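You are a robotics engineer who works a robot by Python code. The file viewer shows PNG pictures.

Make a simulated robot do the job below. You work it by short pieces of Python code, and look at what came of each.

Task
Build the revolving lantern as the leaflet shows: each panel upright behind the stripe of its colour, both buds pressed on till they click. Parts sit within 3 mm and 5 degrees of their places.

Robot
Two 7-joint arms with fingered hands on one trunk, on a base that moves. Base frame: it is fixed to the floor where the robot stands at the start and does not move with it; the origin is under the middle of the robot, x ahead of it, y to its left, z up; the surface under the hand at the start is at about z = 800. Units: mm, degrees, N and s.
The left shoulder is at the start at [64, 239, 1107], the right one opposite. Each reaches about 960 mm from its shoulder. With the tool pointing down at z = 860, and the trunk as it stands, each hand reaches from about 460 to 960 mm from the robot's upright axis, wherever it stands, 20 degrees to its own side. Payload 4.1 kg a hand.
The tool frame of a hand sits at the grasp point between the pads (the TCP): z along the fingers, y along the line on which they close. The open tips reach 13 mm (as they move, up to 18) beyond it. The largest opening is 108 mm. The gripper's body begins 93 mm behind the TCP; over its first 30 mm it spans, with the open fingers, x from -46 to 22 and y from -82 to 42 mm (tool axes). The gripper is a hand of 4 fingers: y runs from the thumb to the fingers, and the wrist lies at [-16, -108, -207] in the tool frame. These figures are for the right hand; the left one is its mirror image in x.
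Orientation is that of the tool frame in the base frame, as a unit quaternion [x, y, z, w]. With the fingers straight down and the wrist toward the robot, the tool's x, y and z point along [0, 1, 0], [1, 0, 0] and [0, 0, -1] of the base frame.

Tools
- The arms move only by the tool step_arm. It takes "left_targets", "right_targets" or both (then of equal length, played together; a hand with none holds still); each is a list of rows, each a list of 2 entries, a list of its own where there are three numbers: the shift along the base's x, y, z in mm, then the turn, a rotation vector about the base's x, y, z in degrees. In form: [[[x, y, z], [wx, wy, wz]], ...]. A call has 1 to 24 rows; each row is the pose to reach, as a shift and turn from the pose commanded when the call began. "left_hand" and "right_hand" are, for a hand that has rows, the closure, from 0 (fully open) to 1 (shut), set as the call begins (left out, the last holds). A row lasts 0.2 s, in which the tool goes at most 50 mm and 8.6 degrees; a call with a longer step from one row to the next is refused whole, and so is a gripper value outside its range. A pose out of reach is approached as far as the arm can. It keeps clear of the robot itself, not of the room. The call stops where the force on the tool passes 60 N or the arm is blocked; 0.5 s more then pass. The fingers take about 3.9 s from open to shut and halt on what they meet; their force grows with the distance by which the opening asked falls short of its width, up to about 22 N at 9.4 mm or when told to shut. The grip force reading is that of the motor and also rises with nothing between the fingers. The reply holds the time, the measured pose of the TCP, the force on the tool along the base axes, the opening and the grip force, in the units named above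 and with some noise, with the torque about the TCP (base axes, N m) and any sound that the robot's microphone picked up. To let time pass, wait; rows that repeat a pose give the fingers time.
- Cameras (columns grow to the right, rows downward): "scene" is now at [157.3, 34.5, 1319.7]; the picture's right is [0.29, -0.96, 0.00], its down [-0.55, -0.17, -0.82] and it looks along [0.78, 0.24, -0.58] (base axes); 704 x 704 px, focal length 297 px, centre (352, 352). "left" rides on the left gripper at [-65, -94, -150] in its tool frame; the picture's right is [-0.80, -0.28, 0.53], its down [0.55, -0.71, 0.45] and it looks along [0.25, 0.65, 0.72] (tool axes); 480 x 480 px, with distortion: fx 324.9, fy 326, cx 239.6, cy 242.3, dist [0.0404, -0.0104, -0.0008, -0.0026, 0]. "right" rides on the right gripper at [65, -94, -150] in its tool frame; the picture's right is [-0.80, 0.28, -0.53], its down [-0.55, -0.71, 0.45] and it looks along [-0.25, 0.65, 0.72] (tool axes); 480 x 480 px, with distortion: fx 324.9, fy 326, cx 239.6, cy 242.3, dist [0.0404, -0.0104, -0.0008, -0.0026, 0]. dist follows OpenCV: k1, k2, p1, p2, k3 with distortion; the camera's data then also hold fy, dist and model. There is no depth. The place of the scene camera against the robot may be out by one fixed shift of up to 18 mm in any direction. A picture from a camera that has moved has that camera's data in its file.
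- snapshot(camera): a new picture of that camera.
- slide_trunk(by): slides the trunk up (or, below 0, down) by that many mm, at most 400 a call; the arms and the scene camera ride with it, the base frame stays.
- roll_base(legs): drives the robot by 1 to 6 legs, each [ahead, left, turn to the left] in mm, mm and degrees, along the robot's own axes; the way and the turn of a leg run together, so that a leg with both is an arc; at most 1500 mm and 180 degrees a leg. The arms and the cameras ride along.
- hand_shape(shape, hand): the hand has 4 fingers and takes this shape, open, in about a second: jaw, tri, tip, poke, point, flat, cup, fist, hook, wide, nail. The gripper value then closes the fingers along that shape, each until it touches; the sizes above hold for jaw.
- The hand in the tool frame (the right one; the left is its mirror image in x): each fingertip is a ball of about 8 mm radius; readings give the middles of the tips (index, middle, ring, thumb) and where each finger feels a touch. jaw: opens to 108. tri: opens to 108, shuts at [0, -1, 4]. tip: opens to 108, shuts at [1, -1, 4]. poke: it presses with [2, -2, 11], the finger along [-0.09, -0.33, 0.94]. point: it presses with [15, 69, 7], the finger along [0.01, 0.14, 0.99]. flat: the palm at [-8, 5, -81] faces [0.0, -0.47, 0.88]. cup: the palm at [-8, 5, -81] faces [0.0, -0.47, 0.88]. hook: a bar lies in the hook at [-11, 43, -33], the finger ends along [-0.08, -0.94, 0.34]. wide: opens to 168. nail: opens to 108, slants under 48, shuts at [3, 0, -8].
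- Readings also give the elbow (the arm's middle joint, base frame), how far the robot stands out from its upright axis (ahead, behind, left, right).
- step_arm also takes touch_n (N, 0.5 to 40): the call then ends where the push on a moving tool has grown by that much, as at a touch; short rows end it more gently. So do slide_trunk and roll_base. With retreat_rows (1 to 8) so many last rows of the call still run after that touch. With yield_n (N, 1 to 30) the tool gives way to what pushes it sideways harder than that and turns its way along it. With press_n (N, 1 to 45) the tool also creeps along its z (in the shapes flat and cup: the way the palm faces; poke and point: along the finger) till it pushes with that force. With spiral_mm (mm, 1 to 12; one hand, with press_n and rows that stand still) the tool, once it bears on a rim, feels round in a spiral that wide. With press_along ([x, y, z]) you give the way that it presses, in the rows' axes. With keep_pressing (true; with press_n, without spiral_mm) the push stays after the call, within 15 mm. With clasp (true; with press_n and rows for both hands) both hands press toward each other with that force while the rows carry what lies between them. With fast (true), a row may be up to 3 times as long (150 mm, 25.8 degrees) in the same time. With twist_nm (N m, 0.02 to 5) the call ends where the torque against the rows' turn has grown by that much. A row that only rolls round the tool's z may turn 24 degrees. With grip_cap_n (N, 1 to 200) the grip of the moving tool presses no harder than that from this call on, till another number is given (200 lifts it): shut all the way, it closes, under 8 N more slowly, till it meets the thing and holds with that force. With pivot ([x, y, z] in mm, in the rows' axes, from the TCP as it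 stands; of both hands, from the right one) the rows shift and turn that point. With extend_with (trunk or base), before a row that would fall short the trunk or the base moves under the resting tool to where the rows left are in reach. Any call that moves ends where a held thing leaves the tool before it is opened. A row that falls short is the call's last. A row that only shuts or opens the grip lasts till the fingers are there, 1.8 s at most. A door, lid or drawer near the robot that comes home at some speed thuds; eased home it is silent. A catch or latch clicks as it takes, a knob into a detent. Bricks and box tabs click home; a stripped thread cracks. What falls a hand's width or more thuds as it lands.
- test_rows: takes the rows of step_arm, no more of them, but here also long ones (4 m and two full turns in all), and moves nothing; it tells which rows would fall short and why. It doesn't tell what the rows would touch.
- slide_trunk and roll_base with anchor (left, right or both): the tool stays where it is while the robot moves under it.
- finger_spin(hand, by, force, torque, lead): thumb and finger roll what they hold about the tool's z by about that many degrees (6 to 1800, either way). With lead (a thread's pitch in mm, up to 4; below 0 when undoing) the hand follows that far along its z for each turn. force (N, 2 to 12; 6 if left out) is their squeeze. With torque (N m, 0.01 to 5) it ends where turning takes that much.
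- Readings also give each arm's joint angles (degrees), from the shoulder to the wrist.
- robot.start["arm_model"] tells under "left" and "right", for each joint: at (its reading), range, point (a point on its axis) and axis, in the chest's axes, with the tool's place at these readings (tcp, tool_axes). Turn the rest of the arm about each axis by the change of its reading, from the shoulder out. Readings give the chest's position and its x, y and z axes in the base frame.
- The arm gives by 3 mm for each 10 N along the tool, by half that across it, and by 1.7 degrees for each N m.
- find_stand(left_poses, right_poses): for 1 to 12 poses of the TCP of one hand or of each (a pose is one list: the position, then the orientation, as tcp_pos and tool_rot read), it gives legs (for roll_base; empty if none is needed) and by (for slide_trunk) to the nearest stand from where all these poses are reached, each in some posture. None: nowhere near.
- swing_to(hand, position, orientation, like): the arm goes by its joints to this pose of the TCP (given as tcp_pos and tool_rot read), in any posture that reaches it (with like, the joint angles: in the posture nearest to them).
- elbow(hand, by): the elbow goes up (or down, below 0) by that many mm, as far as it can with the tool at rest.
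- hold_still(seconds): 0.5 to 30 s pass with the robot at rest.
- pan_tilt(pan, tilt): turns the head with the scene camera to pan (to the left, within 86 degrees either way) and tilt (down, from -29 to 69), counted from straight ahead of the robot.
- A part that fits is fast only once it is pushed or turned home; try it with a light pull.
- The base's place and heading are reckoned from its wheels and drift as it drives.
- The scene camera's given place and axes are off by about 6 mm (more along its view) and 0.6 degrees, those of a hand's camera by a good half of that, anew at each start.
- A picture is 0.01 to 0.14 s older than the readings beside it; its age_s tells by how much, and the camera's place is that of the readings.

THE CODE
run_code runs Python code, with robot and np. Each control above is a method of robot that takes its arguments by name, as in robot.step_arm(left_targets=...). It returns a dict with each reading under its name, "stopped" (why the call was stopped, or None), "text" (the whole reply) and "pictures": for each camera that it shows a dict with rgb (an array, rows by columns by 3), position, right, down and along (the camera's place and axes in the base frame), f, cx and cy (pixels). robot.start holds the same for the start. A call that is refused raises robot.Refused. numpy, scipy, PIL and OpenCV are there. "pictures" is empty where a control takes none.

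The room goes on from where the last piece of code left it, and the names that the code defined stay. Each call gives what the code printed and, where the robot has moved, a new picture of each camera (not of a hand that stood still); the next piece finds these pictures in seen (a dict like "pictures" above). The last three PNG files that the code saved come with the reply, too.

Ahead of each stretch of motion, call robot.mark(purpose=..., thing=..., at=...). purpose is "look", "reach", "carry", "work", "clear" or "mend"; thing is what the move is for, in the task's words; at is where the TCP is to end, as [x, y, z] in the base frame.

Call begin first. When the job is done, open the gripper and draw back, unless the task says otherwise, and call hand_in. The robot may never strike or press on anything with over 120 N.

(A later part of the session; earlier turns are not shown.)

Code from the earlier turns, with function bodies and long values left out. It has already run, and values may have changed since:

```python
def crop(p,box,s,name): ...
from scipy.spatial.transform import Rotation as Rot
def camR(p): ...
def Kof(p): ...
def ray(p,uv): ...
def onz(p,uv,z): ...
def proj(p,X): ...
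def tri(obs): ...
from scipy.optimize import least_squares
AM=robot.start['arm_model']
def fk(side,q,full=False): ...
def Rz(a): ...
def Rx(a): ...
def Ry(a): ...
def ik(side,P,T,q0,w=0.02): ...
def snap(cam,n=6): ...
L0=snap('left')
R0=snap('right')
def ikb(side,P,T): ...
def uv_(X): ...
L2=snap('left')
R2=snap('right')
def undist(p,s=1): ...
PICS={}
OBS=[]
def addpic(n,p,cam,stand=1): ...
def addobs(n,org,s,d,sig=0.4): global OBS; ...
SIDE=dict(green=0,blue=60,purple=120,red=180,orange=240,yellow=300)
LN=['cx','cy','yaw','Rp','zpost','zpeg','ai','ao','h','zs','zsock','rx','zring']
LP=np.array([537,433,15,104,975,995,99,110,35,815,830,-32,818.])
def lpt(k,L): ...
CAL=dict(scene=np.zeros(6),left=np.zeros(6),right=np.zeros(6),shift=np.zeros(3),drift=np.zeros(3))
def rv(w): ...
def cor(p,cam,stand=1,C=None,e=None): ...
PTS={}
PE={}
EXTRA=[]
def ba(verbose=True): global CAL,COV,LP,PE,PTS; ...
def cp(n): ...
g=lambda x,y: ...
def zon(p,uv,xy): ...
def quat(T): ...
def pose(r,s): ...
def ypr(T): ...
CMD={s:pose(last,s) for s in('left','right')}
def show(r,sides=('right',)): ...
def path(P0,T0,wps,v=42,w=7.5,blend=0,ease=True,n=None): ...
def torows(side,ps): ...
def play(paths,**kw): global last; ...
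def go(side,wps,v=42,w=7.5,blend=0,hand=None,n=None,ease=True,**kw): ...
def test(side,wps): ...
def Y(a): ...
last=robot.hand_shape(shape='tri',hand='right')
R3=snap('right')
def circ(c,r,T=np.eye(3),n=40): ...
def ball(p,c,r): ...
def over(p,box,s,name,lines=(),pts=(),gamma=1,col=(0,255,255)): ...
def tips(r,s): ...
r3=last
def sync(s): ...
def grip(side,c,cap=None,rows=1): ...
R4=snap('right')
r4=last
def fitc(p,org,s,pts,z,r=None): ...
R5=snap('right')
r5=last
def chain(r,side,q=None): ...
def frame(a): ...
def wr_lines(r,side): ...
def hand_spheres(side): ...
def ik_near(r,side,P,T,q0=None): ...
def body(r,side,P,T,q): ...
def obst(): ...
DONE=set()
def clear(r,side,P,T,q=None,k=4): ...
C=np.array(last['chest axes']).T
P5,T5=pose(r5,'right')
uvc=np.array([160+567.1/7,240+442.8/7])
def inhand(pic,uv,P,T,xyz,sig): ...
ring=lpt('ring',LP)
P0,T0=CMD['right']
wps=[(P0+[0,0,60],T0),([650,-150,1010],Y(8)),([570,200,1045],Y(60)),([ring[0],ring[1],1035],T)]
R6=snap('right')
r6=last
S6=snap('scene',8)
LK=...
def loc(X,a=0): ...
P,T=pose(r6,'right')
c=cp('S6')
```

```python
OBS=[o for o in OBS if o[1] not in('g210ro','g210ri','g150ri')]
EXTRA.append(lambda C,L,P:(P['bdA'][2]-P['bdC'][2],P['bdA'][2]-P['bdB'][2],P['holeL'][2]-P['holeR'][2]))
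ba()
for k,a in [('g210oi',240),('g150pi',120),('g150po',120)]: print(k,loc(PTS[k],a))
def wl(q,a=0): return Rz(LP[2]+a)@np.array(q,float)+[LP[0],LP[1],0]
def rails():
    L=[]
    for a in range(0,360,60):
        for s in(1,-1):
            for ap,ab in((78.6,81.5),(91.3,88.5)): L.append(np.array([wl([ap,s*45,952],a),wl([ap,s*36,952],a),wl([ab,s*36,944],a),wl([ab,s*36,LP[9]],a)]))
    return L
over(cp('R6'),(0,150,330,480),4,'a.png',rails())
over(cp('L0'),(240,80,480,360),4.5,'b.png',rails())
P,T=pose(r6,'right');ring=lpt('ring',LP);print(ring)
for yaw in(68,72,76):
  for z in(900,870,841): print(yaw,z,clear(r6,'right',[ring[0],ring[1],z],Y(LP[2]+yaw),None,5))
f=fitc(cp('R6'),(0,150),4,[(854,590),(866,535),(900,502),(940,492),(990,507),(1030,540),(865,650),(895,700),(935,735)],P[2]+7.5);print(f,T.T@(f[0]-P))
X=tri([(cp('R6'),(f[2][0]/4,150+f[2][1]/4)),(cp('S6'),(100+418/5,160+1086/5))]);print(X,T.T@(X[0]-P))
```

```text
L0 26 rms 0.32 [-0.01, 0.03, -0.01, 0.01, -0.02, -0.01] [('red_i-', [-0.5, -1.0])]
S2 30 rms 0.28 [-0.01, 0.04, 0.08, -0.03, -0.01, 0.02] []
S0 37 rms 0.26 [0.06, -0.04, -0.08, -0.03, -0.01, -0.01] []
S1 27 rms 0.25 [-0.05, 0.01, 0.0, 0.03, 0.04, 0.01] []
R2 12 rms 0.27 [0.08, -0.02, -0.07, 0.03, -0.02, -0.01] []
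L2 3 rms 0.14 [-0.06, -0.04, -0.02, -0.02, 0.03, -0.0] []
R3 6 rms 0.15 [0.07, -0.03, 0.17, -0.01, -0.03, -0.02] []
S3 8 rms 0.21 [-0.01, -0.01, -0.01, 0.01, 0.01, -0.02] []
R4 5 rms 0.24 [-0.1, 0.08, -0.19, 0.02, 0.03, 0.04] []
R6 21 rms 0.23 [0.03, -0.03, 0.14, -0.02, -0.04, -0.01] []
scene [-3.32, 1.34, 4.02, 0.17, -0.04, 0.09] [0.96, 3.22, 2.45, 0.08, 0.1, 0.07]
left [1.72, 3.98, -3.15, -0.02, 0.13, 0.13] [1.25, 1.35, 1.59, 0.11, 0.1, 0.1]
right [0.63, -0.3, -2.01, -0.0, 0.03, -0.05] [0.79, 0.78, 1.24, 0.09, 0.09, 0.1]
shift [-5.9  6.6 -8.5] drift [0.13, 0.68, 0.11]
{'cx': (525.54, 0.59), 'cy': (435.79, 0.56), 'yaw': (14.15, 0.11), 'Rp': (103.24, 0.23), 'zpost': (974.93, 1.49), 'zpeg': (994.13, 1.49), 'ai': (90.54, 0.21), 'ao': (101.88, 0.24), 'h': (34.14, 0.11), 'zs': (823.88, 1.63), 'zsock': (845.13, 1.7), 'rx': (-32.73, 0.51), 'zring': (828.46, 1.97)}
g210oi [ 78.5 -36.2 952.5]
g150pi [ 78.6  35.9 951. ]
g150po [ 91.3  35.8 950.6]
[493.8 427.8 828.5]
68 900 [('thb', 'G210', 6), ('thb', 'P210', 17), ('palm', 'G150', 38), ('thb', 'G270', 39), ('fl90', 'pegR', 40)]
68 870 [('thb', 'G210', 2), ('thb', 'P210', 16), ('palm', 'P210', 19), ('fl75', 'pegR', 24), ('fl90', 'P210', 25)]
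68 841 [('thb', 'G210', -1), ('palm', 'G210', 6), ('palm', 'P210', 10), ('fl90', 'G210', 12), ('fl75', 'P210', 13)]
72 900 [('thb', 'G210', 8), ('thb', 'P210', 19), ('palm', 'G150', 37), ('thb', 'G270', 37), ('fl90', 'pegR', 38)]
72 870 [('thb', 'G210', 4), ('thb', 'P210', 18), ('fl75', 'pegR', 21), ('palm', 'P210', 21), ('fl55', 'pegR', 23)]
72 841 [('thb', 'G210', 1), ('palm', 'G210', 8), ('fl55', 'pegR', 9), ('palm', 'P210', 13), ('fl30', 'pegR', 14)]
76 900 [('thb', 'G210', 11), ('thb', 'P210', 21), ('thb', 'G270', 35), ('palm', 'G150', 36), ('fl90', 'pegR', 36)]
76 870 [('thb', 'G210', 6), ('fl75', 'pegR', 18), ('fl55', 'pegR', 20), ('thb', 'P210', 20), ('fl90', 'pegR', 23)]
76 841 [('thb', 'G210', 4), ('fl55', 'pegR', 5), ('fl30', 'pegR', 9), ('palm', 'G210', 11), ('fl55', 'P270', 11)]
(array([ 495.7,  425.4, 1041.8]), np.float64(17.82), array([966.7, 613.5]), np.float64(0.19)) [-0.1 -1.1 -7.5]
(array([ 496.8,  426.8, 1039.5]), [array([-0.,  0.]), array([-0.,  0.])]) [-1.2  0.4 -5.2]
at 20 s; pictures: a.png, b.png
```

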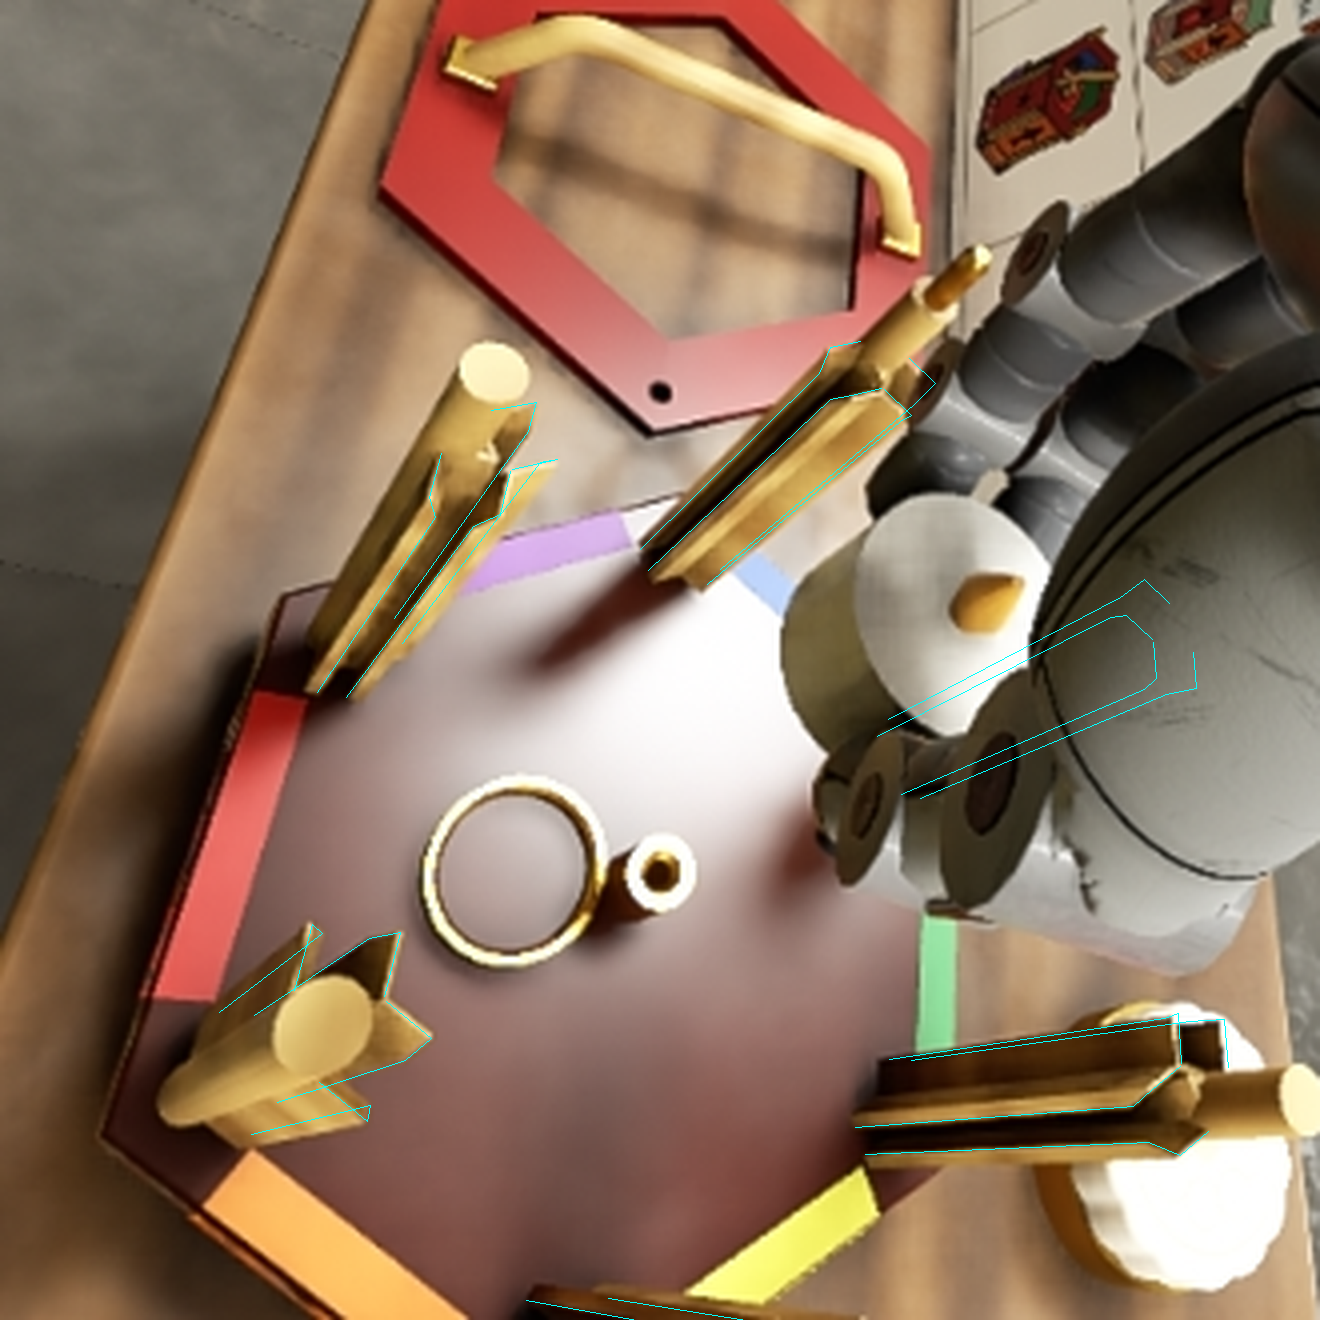

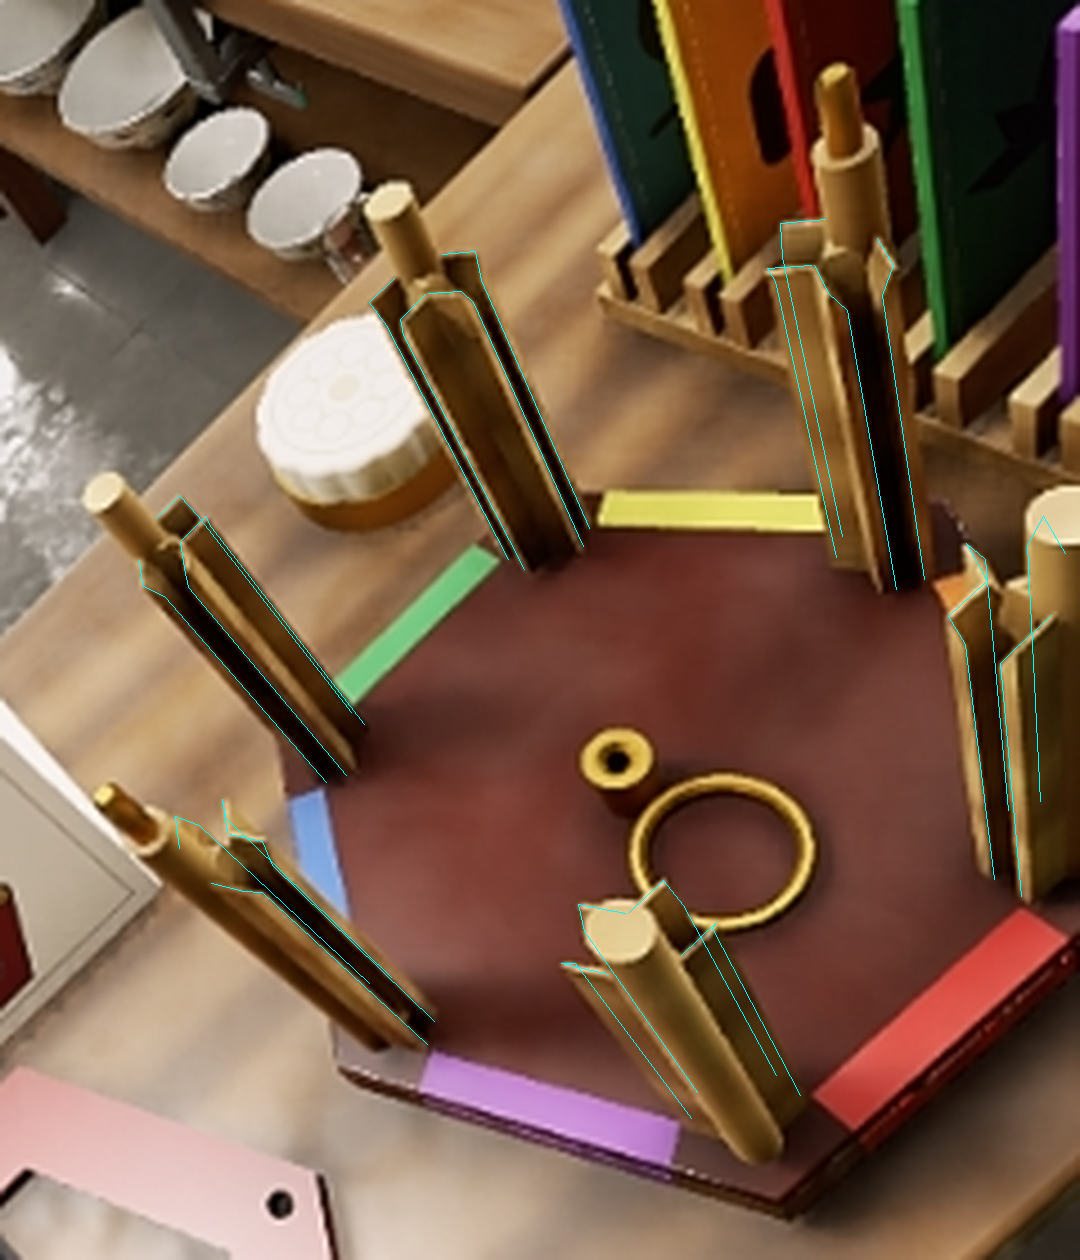

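```python
def mount(side,prs):
    ts=[];Rs=[]
    for r,p in prs:
        P,T=pose(r,side);ts.append(T.T@(p['position']-P));Rs.append(T.T@camR(p))
    return np.mean(ts,0),Rot.from_matrix(Rs).mean().as_matrix()
r2={'right_tcp_pos':[623.4,463.25,1142.8],'right_tool_rot':[0.615,0.788,-0.001,0.0],'left_tcp_pos':[260.3,847.1,1091.2],'left_tool_rot':[0.615,0.789,-0.001,0]}
MP={'right':[(robot.start,R0),(r2,R2),(r4,R4),(r5,R5)],'left':[(robot.start,L0),(r2,L2)]}
MT={s:mount(s,MP[s]) for s in MP};print(MT['right'][0],MT['left'][0])
def tool_of(p,side):
    T=Rot.from_matrix(camR(p)@MT[side][1].T).as_matrix();return p['position']-T@MT[side][0],T
def now(side): return tool_of(snap(side,1),side)
def sync(side):
    CMD[side]=now(side);print('now',side,CMD[side][0],np.round(ypr(CMD[side][1]),2).tolist())
sync('right');T=Y(LP[2]+72)
go('right',[([494.0,428.0,868],T)],v=28)
R7=snap('right');r7=last;S7=snap('scene',8);addpic('R7',R7,'right');addpic('S7',S7,'scene');sync('right')
P,T=CMD['right']
over(cp('R7'),(0,150,330,480),4,'a.png',[circ([P[0],P[1],LP[12]],18),circ(P-[0,0,18.5],18)],pts=[lpt(k,LP) for k in LK])
over(cp('S7'),(100,280,360,540),5,'b.png',gamma=.8)
print(clear(last,'right',P-[0,0,27],T,None,6))
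```

```text
[  64.9  -93.1 -150.8] [ -67.5  -94.7 -150.8]
now right [ 496.3  425.9 1032.5] [85.9, 0.12, 0.25]
t 22.2 stopped: None
right [493.7 429.  869.1] ypr [85.99, -0.24, -0.22] F [-0.1, -0.6, 1.1] Tq [0.0, 0.03, -0.01] w 29.8 gf 7.1 
  tips [[9.3, 22.2, 4.1], [-11.2, 21.5, 5.1], [-27.1, -4.4, -71.0], [-0.8, -23.9, 3.5]] 
  q [69.2, 37.3, -67.1, 120.0, 63.4, -61.1, 25.0] elbow [509.6, -24.0, 1035.6]
   right_touch : [[9.1, 16.4, 4.0], [-7.1, 17.1, 4.1], None, [-1.5, -17.8, 2.2]]
   right joints allow a turn about the tool's z of : [140.0, -200.0]
  chest [-6.1, 230.8, 1104.6] [-5.7, 228.3, 14.2]
now right [491.1 428.6 869. ] [86.04, -0.1, -0.15]
[('thb', 'G210', -1), ('palm', 'G210', 7), ('palm', 'P210', 10), ('fl55', 'pegR', 13), ('fl90', 'G210', 13), ('fl75', 'P210', 14)]
at 22 s; pictures: scene, right, a.png, b.png
```

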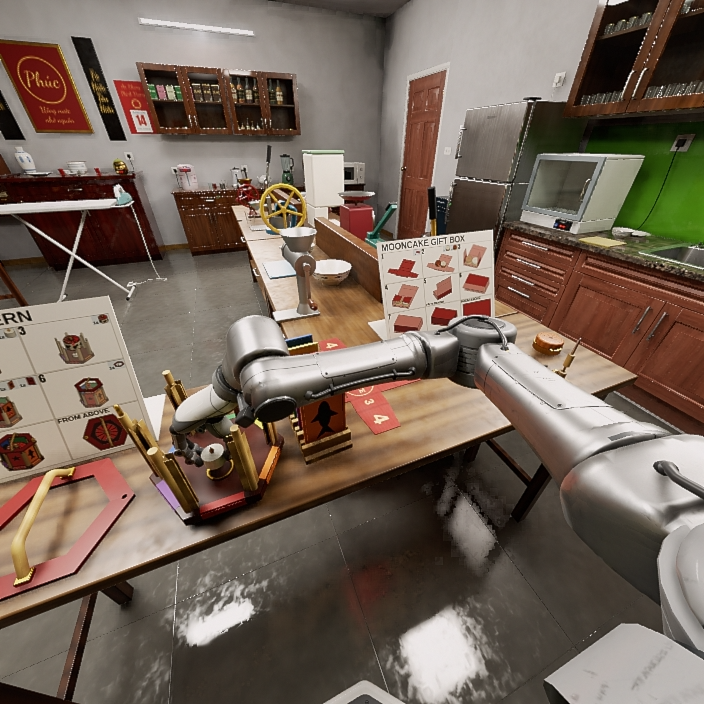

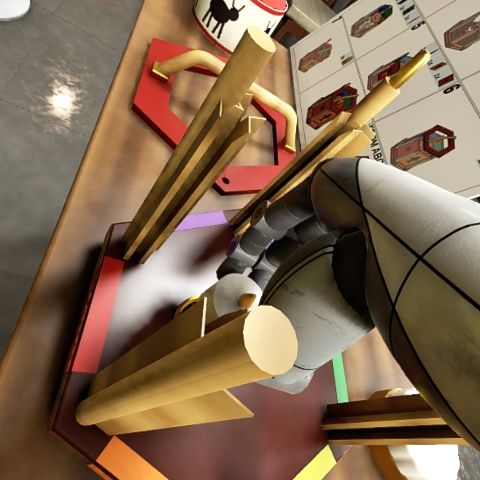

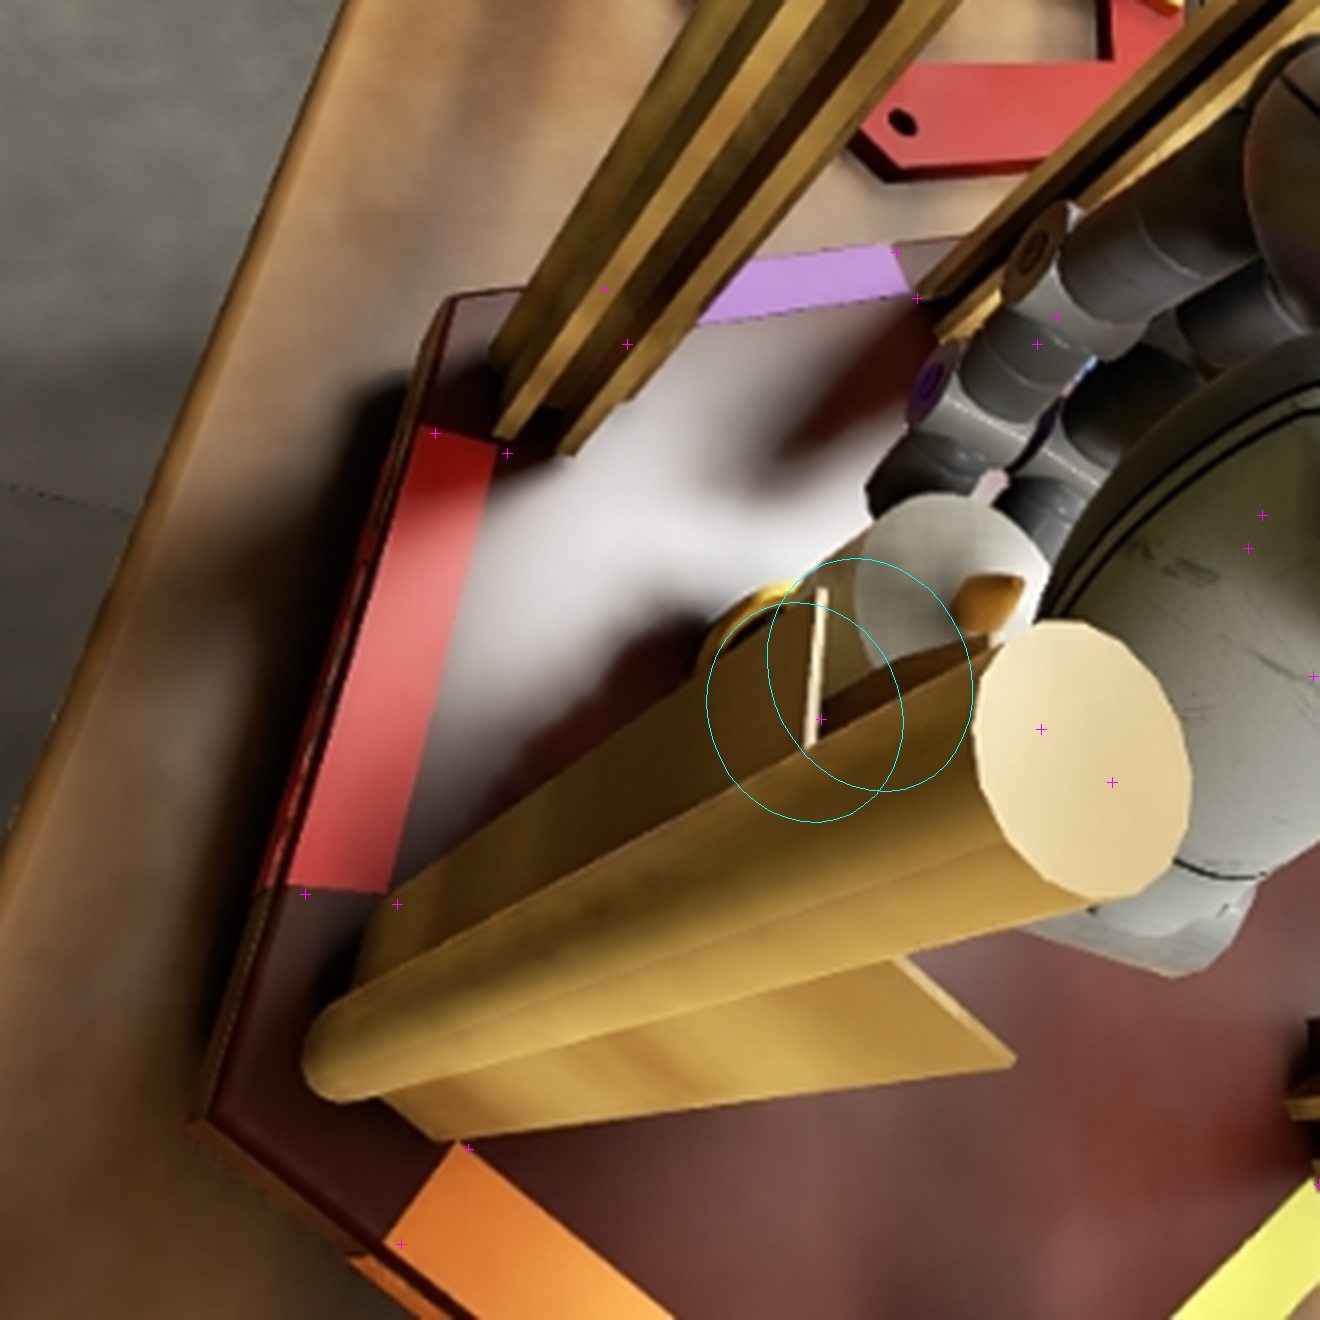

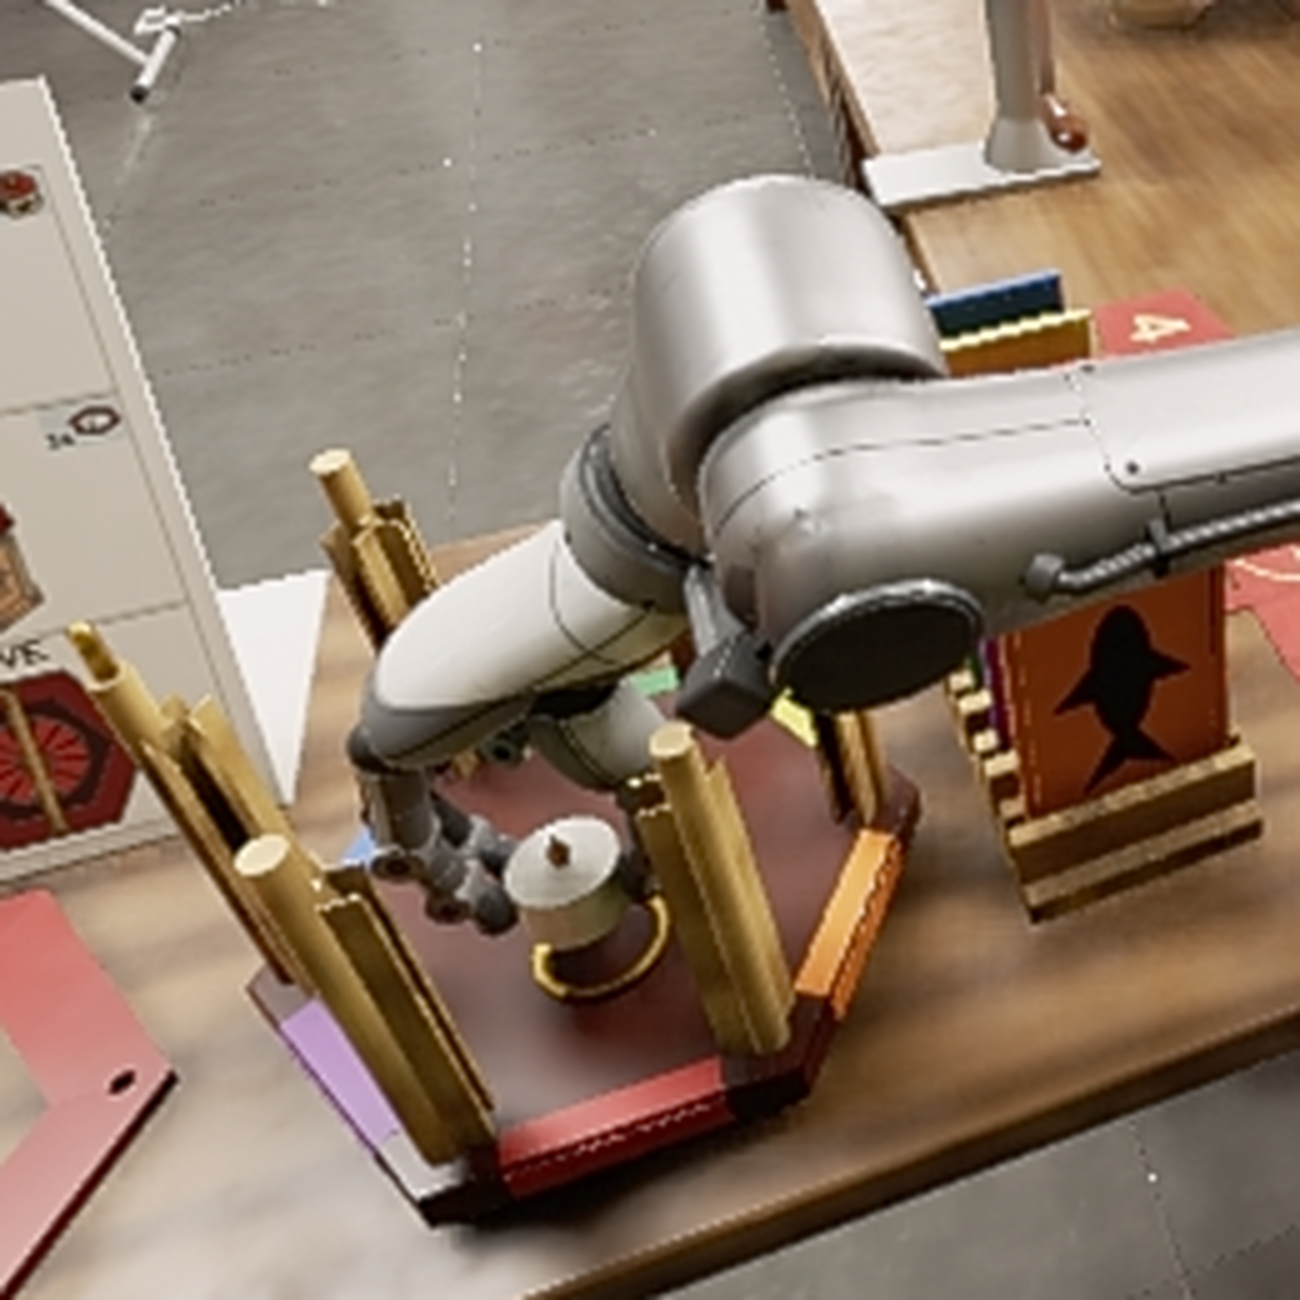

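```python
addobs('R7',(0,150),4,{'red_i-':(496,447),'red_o-':(421,424),'red_i+':(388,893),'red_o+':(290,884),'orange_i-':(458,1141),'orange_o-':(384,1242),'purple_o-':(891,243),'purple_i-':(911,292),'P210':(1083,760),'holeR':(902,121),'yellow_i+':(1313,1177)})
addobs('R7',(0,0),1,{'P150':(260.5,41.5),'pegL':(427,54.5)},1.0)
def pnp(n,verbose=True):
    ob=[o for o in OBS if o[0]==n and (lpt(o[1],LP) is not None or o[1] in PTS)]
    X=np.array([PTS[o[1]] if o[1] in PTS else lpt(o[1],LP) for o in ob]);U=np.array([o[2] for o in ob]);sg=np.array([o[3] for o in ob])[:,None]
    q=lambda e:cor(PICS[n]['p'],PICS[n]['cam'],PICS[n]['stand'],None,e)
    s=least_squares(lambda e:np.r_[((proj(q(e),X)-U)/sg).ravel(),e/[1.5,1.5,1.5,.2,.2,.2]],np.zeros(6))
    PE[n]=s.x
    if verbose: print(n,'pnp',np.round(s.x,2).tolist(),'rms %.2f'%np.sqrt(((proj(q(s.x),X)-U)**2).mean()))
def true_tool(n):
    side=PICS[n]['cam'];c=cp(n);R=camR(c)@rv(CAL[side][3:]).T;o=c['position']-R@CAL[side][:3]
    return tool_of(dict(position=o,right=R[:,0],down=R[:,1],along=R[:,2]),side)
pnp('R7');P,T=true_tool('R7');print(P,ypr(T))
for r,p in[(robot.start,R0),(r3,R3),(r4,R4),(r5,R5),(r6,R6),(r7,R7)]:
    a=chain(r,'right');P,T=pose(r,'right');Pc,Tc=tool_of(p,'right');print(P-a[2],Pc-a[2],np.round(ypr(T)-ypr(a[3]),2).tolist(),np.round(ypr(Tc)-ypr(a[3]),2).tolist())
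```

```text
R7 pnp [1.88, -0.02, -0.33, -0.05, -0.04, -0.09] rms 0.68
[493.2 428.3 868.6] [86.  -0.1 -0.2]
[ 2.8  2.6 -3.3] [ 3.3  3.7 -2.9] [0.09, 0.16, -0.19] [0.13, 0.2, -0.21]
[2.6 4.4 0.4] [ 2.5  4.9 -1.9] [0.01, 0.09, -0.2] [0.1, 0.1, -0.25]
[ 1.8  2.9 -0.8] [ 2.1  2.8 -0.7] [0.08, 0.13, -0.24] [-0.06, 0.09, -0.21]
[ 1.3  3.  -1.1] [ 1.6  2.8 -1. ] [-0.06, 0.18, -0.2] [-0.04, 0.13, -0.19]
[ 2.7  2.  -1.4] [ 3.4  1.4 -3.2] [-0.0, 0.25, 0.12] [-0.09, 0.24, 0.14]
[ 3.1  2.1 -1.8] [ 0.5  1.7 -1.9] [0.08, 0.16, 0.15] [0.14, 0.29, 0.22]
at 22 s; pictures: none, as the robot has not moved
```

```python
import inspect
MP['right']+=[(r3,R3),(r6,R6),(r7,R7)]
MT={s:mount(s,MP[s]) for s in MP};print(MT['right'][0])
def fuse(p,r,side,w=0.6):
    P,T=pose(r,side);o=P+T@MT[side][0];R=Rot.from_matrix([T@MT[side][1],camR(p)]).mean([w,1-w]).as_matrix()
    q=dict(p);q.update(position=w*o+(1-w)*p['position'],right=R[:,0],down=R[:,1],along=R[:,2]);q['raw']=p;q['rd']=r;return q
for n,r,p,s in[('R0',robot.start,R0,'right'),('R2',r2,R2,'right'),('R3',r3,R3,'right'),('R4',r4,R4,'right'),('R5',r5,R5,'right'),('R6',r6,R6,'right'),('R7',r7,R7,'right'),('L0',robot.start,L0,'left'),('L2',r2,L2,'left')]: PICS[n]['p']=fuse(p,r,s)
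PSIG=np.array([.7,.7,.7,.08,.08,.08])
def ba(verbose=True):
    global LP,CAL,PTS,PE,COV
    cnt={}
    for n,k,uv,sg in OBS:
        if lpt(k,LP) is None: cnt.setdefault(k,[]).append((n,uv))
    free=[k for k in cnt if len(cnt[k])>1]
    for k in free:
        if k not in PTS: PTS[k]=tri([(cp(n),uv) for n,uv in cnt[k]])[0]
    by={}
    for o in OBS:
        if o[1] in free or o[1] not in cnt: by.setdefault(o[0],[]).append(o)
    names=list(by);nl=len(LP);lk={o[1] for o in OBS if o[1] not in cnt}
    x0=np.r_[CAL['scene'],CAL['left'],CAL['right'],CAL['shift'],CAL['drift'],LP,np.ravel([PTS[k] for k in free]),np.ravel([PE.get(n,np.zeros(6)) for n in names])]
    pri=np.r_[4,4,6,.4,.4,.4,[2.2,2.2,3.3,.25,.25,.25]*2,8,8,8,5,5,.6]
    U={n:np.array([o[2] for o in by[n]]) for n in names};SG={n:np.array([o[3] for o in by[n]])[:,None] for n in names}
    def unp(x):
        C=dict(scene=x[:6],left=x[6:12],right=x[12:18],shift=x[18:21],drift=x[21:24]);L=x[24:24+nl]
        i=24+nl;P=dict(zip(free,x[i:i+3*len(free)].reshape(-1,3)));E=dict(zip(names,x[i+3*len(free):].reshape(-1,6)))
        for k in lk: P[k]=lpt(k,L)
        return C,L,P,E
    def f(x,rep=False):
        C,L,P,E=unp(x);out=[x[:24]/pri]
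        for n in names:
            q=cor(PICS[n]['p'],PICS[n]['cam'],PICS[n]['stand'],C,E[n])
            d=proj(q,[P[o[1]] for o in by[n]])-U[n]
            out.append((d/SG[n]).ravel());out.append(E[n]/PSIG)
            if rep and (rep is True or n in rep): print(n,len(d),'rms %.2f'%np.sqrt((d**2).mean()),np.round(E[n],2).tolist(),[(o[1],np.round(e,1).tolist()) for o,e in zip(by[n],d) if np.linalg.norm(e)>2.5*o[3]])
        for g in EXTRA: out.append(np.atleast_1d(g(C,L,P)))
        return np.concatenate(out)
    s=least_squares(f,x0,max_nfev=5,x_scale='jac')
    CAL,LP,P,E=unp(s.x);PE.update(E);PTS.update({k:P[k] for k in free});COV=np.linalg.pinv(s.jac.T@s.jac);sd=np.sqrt(np.diag(COV))
    if verbose:
        f(s.x,verbose)
        for i,k in enumerate(['scene','left','right']): print(k,np.round(CAL[k],2).tolist(),np.round(sd[6*i:6*i+6],2).tolist())
    print({k:(round(float(a),2),round(float(b),2)) for k,a,b in zip(LN,LP,sd[24:])})
ba()
for n in['R2','R3','R4','R6','R7']:
    P,T=true_tool(n);p=PICS[n]['p'];print(n,P,'tcp-true',pose(p['rd'],'right')[0]-P,'cam-true',tool_of(p['raw'],'right')[0]-P)
P,T=true_tool('R6');f=fitc(cp('R6'),(0,150),4,[(854,590),(866,535),(900,502),(940,492),(990,507),(1030,540),(865,650),(895,700),(935,735)],P[2]+PTS['candle0'][2]-true_tool('R4')[0][2]);print(f,T.T@(f[0]-P))
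print(lpt('ring',LP),PTS['candle0'],PTS['bdA'],fitc(cp('R6'),(0,150),4,[(419,870),(513,774),(607,868),(510,967)],LP[12]))
```

```text
[  65.2  -93.3 -150.3]
L0 26 rms 0.33 [-0.09, 0.14, 0.03, 0.0, -0.03, -0.01] [('red_i-', [-0.5, -1.1])]
S2 30 rms 0.28 [-0.08, 0.11, 0.24, -0.04, 0.01, 0.02] []
S0 37 rms 0.26 [0.3, -0.19, -0.26, -0.02, -0.02, -0.01] []
S1 27 rms 0.26 [-0.23, 0.06, 0.03, 0.03, 0.05, 0.01] []
R2 12 rms 0.24 [0.18, -0.05, 0.11, 0.02, -0.02, 0.01] []
L2 3 rms 0.12 [-0.26, -0.12, -0.13, -0.01, 0.03, -0.0] []
R3 6 rms 0.12 [0.01, 0.16, -0.07, 0.03, 0.0, -0.0] []
S3 8 rms 0.20 [-0.07, 0.04, -0.07, 0.02, 0.01, -0.02] []
R4 5 rms 0.16 [-0.06, 0.02, -0.13, -0.0, 0.01, 0.03] []
R6 21 rms 0.26 [0.17, -0.11, 0.05, 0.02, -0.03, -0.03] []
R7 13 rms 0.48 [0.12, -0.07, 0.2, -0.05, -0.02, -0.02] []
scene [-2.76, 1.52, 3.33, 0.18, -0.01, 0.13] [1.24, 3.23, 2.57, 0.08, 0.11, 0.08]
left [0.91, 3.45, -3.25, -0.01, 0.13, 0.13] [1.39, 1.4, 1.75, 0.11, 0.1, 0.11]
right [1.07, -0.17, -1.82, -0.07, 0.02, -0.02] [0.81, 0.81, 1.35, 0.08, 0.08, 0.1]
{'cx': (525.82, 0.76), 'cy': (436.1, 0.72), 'yaw': (14.11, 0.12), 'Rp': (103.42, 0.24), 'zpost': (974.84, 1.55), 'zpeg': (994.26, 1.55), 'ai': (90.64, 0.21), 'ao': (102.35, 0.24), 'h': (34.14, 0.1), 'zs': (823.74, 1.69), 'zsock': (844.9, 1.77), 'rx': (-32.81, 0.52), 'zring': (828.22, 2.04)}
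R2 [ 623.5  462.8 1142.9] tcp-true [-0.1  0.5 -0.1] cam-true [-0.5 -0.8 -0.1]
R3 [ 660.3 -260.4  935.4] tcp-true [-0.  -0.3  0.8] cam-true [ 0.  -0.1 -0.9]
R4 [ 660.1 -263.2  826.8] tcp-true [-0.2  0.1 -0.1] cam-true [ 0.3 -0.4  0.5]
R6 [ 496.3  426.2 1033.9] tcp-true [-0.7  0.3  0.4] cam-true [ 0.3 -0.2 -0.8]
R7 [493.  428.7 869.5] tcp-true [ 0.7  0.3 -0.4] cam-true [-1.6  0.1  0.1]
(array([ 496.2,  426.1, 1041.5]), np.float64(17.93), array([966.6, 613.4]), np.float64(0.19)) [ 0.1 -0.1 -7.6]
[494.  428.1 828.2] [ 656.2 -263.   834.4] [ 691.7 -245.4  808.7] (array([494.4, 428.4, 828.2]), np.float64(23.27), array([516.8, 866.9]), np.float64(0.15))
at 22 s; pictures: none, as the robot has not moved
```

```python
CMD['right']=true_tool('R7');T=Y(86)
ps=[(np.array([494.2,428.3,z]),T) for z in(864.5,859.5,854.5,850,847,844.5,842.5,841,839.5)]
play({'right':ps},touch_n=2.5)
NP=[8]
def look(side,scene=True):
    i=NP[0];NP[0]+=1;out=[]
    for s in ([side] if isinstance(side,str) else side):
        n=s[0].upper()+str(i);addpic(n,fuse(snap(s),last,s),s);CMD[s]=true_tool(n);out.append(n);print(n,CMD[s][0],np.round(ypr(CMD[s][1]),2).tolist())
    if scene: addpic('S%d'%i,snap('scene',8),'scene');out.append('S%d'%i)
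    return out
a,b=look('right')
over(cp(a),(100,200,330,430),5,'a.png')
ring=lpt('ring',LP)
over(cp(b),(170,410,270,510),10,'b.png',[circ([ring[0],ring[1],LP[9]+25.7],18),circ(ring,23.2)],gamma=.8)
```

```text
t 24.4 stopped: stopped in row 8 (right hand): the force on the tool changed by as much as was asked; the commanded pose now lies on the row's line, as far along as the tool got
right [493.7 429.5 845.8] ypr [86.22, -0.0, -0.11] F [0.1, -1.8, 0.8] Tq [0.02, 0.01, 0.02] w 30.3 gf 6.7 
  tips [[9.3, 22.2, 4.1], [-8.8, 21.8, 5.0], [-27.1, -4.4, -71.0], [-0.8, -23.9, 3.5]] 
  q [67.2, 36.5, -68.6, 118.6, 61.3, -59.8, 23.8] elbow [503.0, -21.5, 1022.2]
   right_touch : [[8.2, 15.7, 4.3], [-5.5, 16.8, 6.0], None, [-1.5, -18.7, 2.2]]
   right joints allow a turn about the tool's z of : [140.0, -190.0]
   stopped in row 8 (right hand) : the force on the tool changed by as much as was asked; the commanded pose now lies on the row's line, as far along as the tool got
  chest [-6.2, 230.7, 1104.5] [-5.7, 228.3, 14.2]
R8 [493.9 429.6 845.6] [86.22, -0.0, -0.11]
at 24 s; pictures: scene, right, a.png, b.png
```

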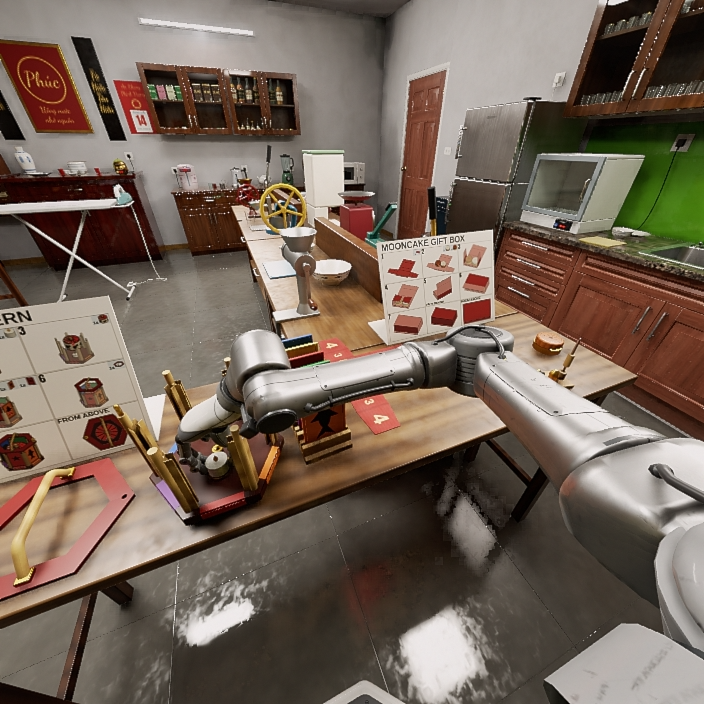

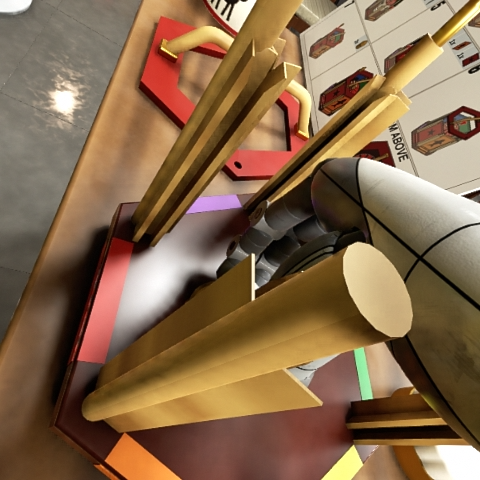

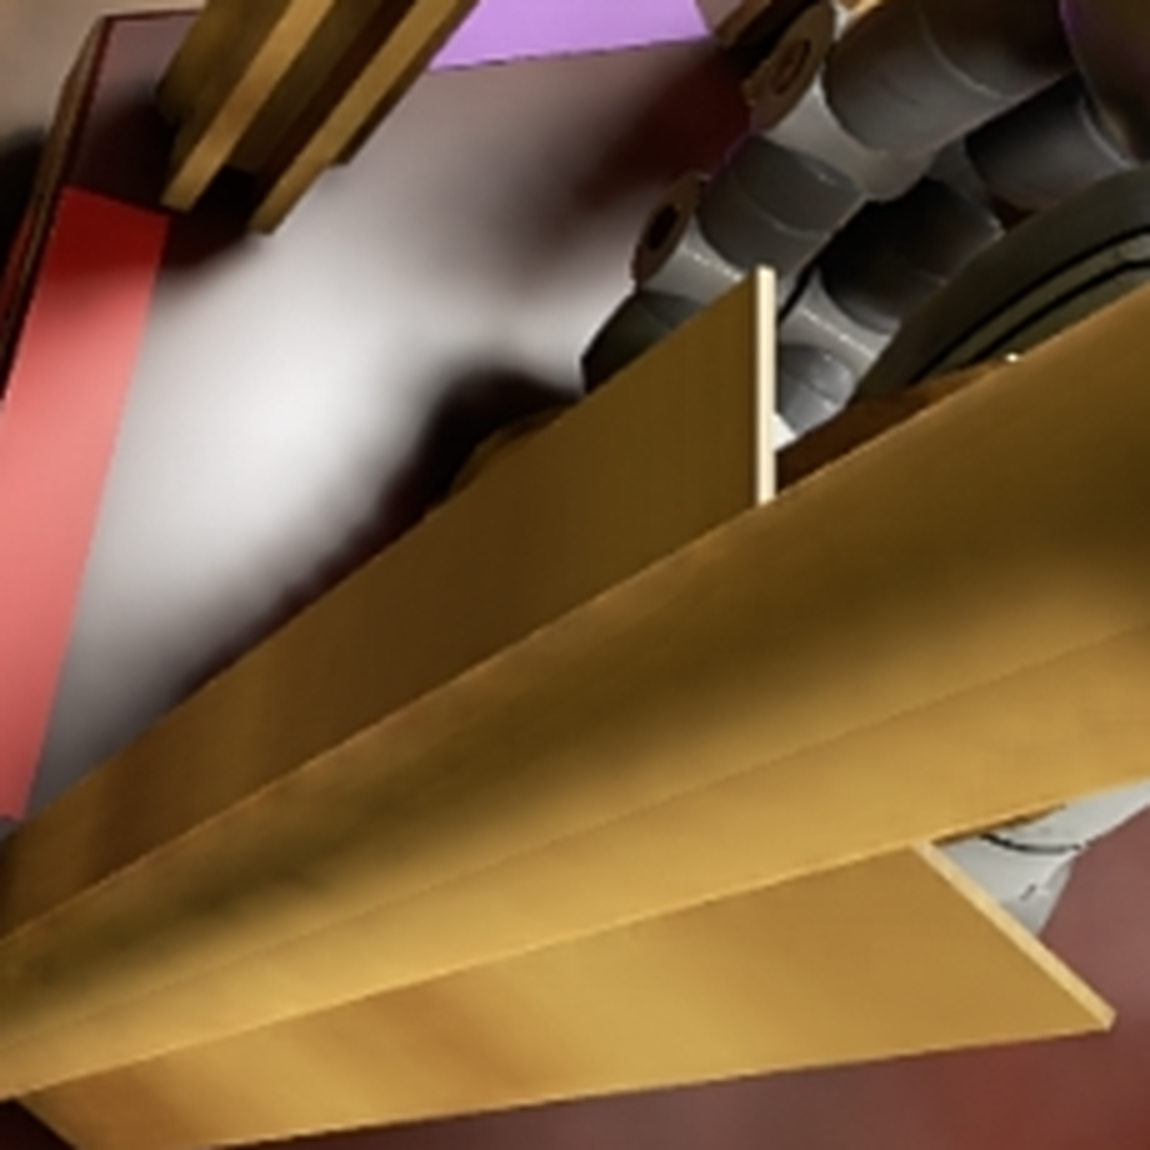

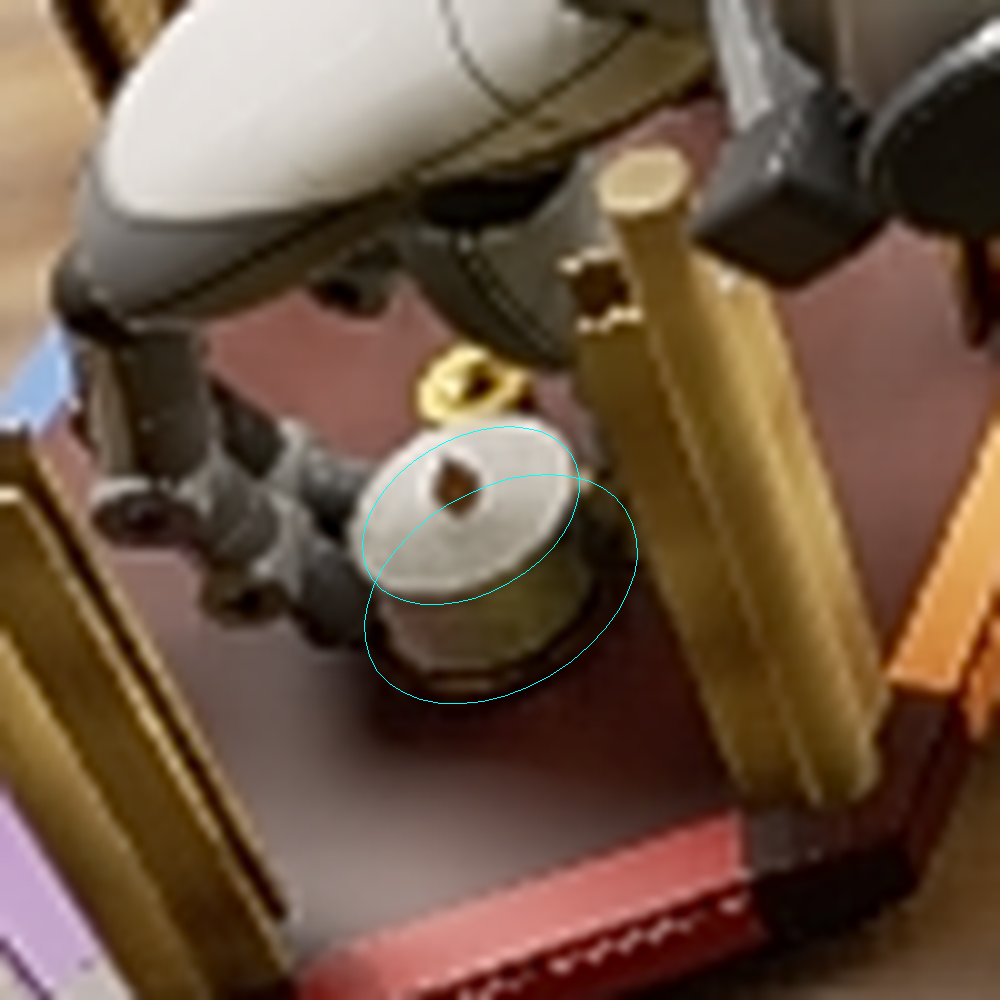

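```python
addobs('R8',(100,200),5,{'red_i-':(169,218),'red_o-':(66,185),'purple_i-':(713,34)});addobs('R8',(0,0),1,{'P210':(377.5,290),'orange_i-':(125.5,432),'orange_o-':(103,461)},1.0)
pnp('R8');CMD['right']=true_tool('R8');P,T=CMD['right'];print(P)
ps=[(P+np.array(d),T) for d in([.2,-1.2,0],[.3,-1.6,-1],[.3,-1.6,-2.2],[.3,-1.6,-3.4],[.3,-1.6,-4.5],[.3,-1.6,-5.5],[.3,-1.6,-6.3])]
play({'right':ps},touch_n=3)
a,b=look('right')
over(cp(b),(170,410,270,510),10,'b.png',[circ([ring[0],ring[1],LP[9]+25.7],18),circ(ring,23.2)],gamma=.8)
```

```text
R8 pnp [1.1, -0.18, -0.97, -0.05, 0.05, 0.06] rms 0.72
[494.8 429.3 844.5]
t 25.8 stopped: stopped in row 5 (right hand): the force on the tool changed by as much as was asked; the commanded pose now lies on the row's line, as far along as the tool got
right [495.9 427.  844.2] ypr [86.22, -0.0, -0.11] F [-0.7, 0.5, 0.7] Tq [0.01, 0.0, 0.0] w 29.8 gf 8.1 
  tips [[9.9, 21.2, 4.2], [-8.8, 21.8, 5.0], [-27.1, -4.4, -71.0], [-2.3, -23.9, 3.2]] 
  q [67.1, 36.7, -68.5, 118.6, 61.5, -59.7, 23.5] elbow [504.1, -26.5, 1020.7]
   right_touch : [[7.7, 15.9, 4.1], [-6.9, 17.1, 6.3], None, [-1.8, -18.5, 3.2]]
   right joints allow a turn about the tool's z of : [140.0, -190.0]
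   stopped in row 5 (right hand) : the force on the tool changed by as much as was asked; the commanded pose now lies on the row's line, as far along as the tool got
  chest [-6.3, 230.7, 1104.6] [-5.7, 228.3, 14.2]
R9 [495.4 426.8 844. ] [86.21, -0.01, -0.08]
at 26 s; pictures: scene, b.png
```

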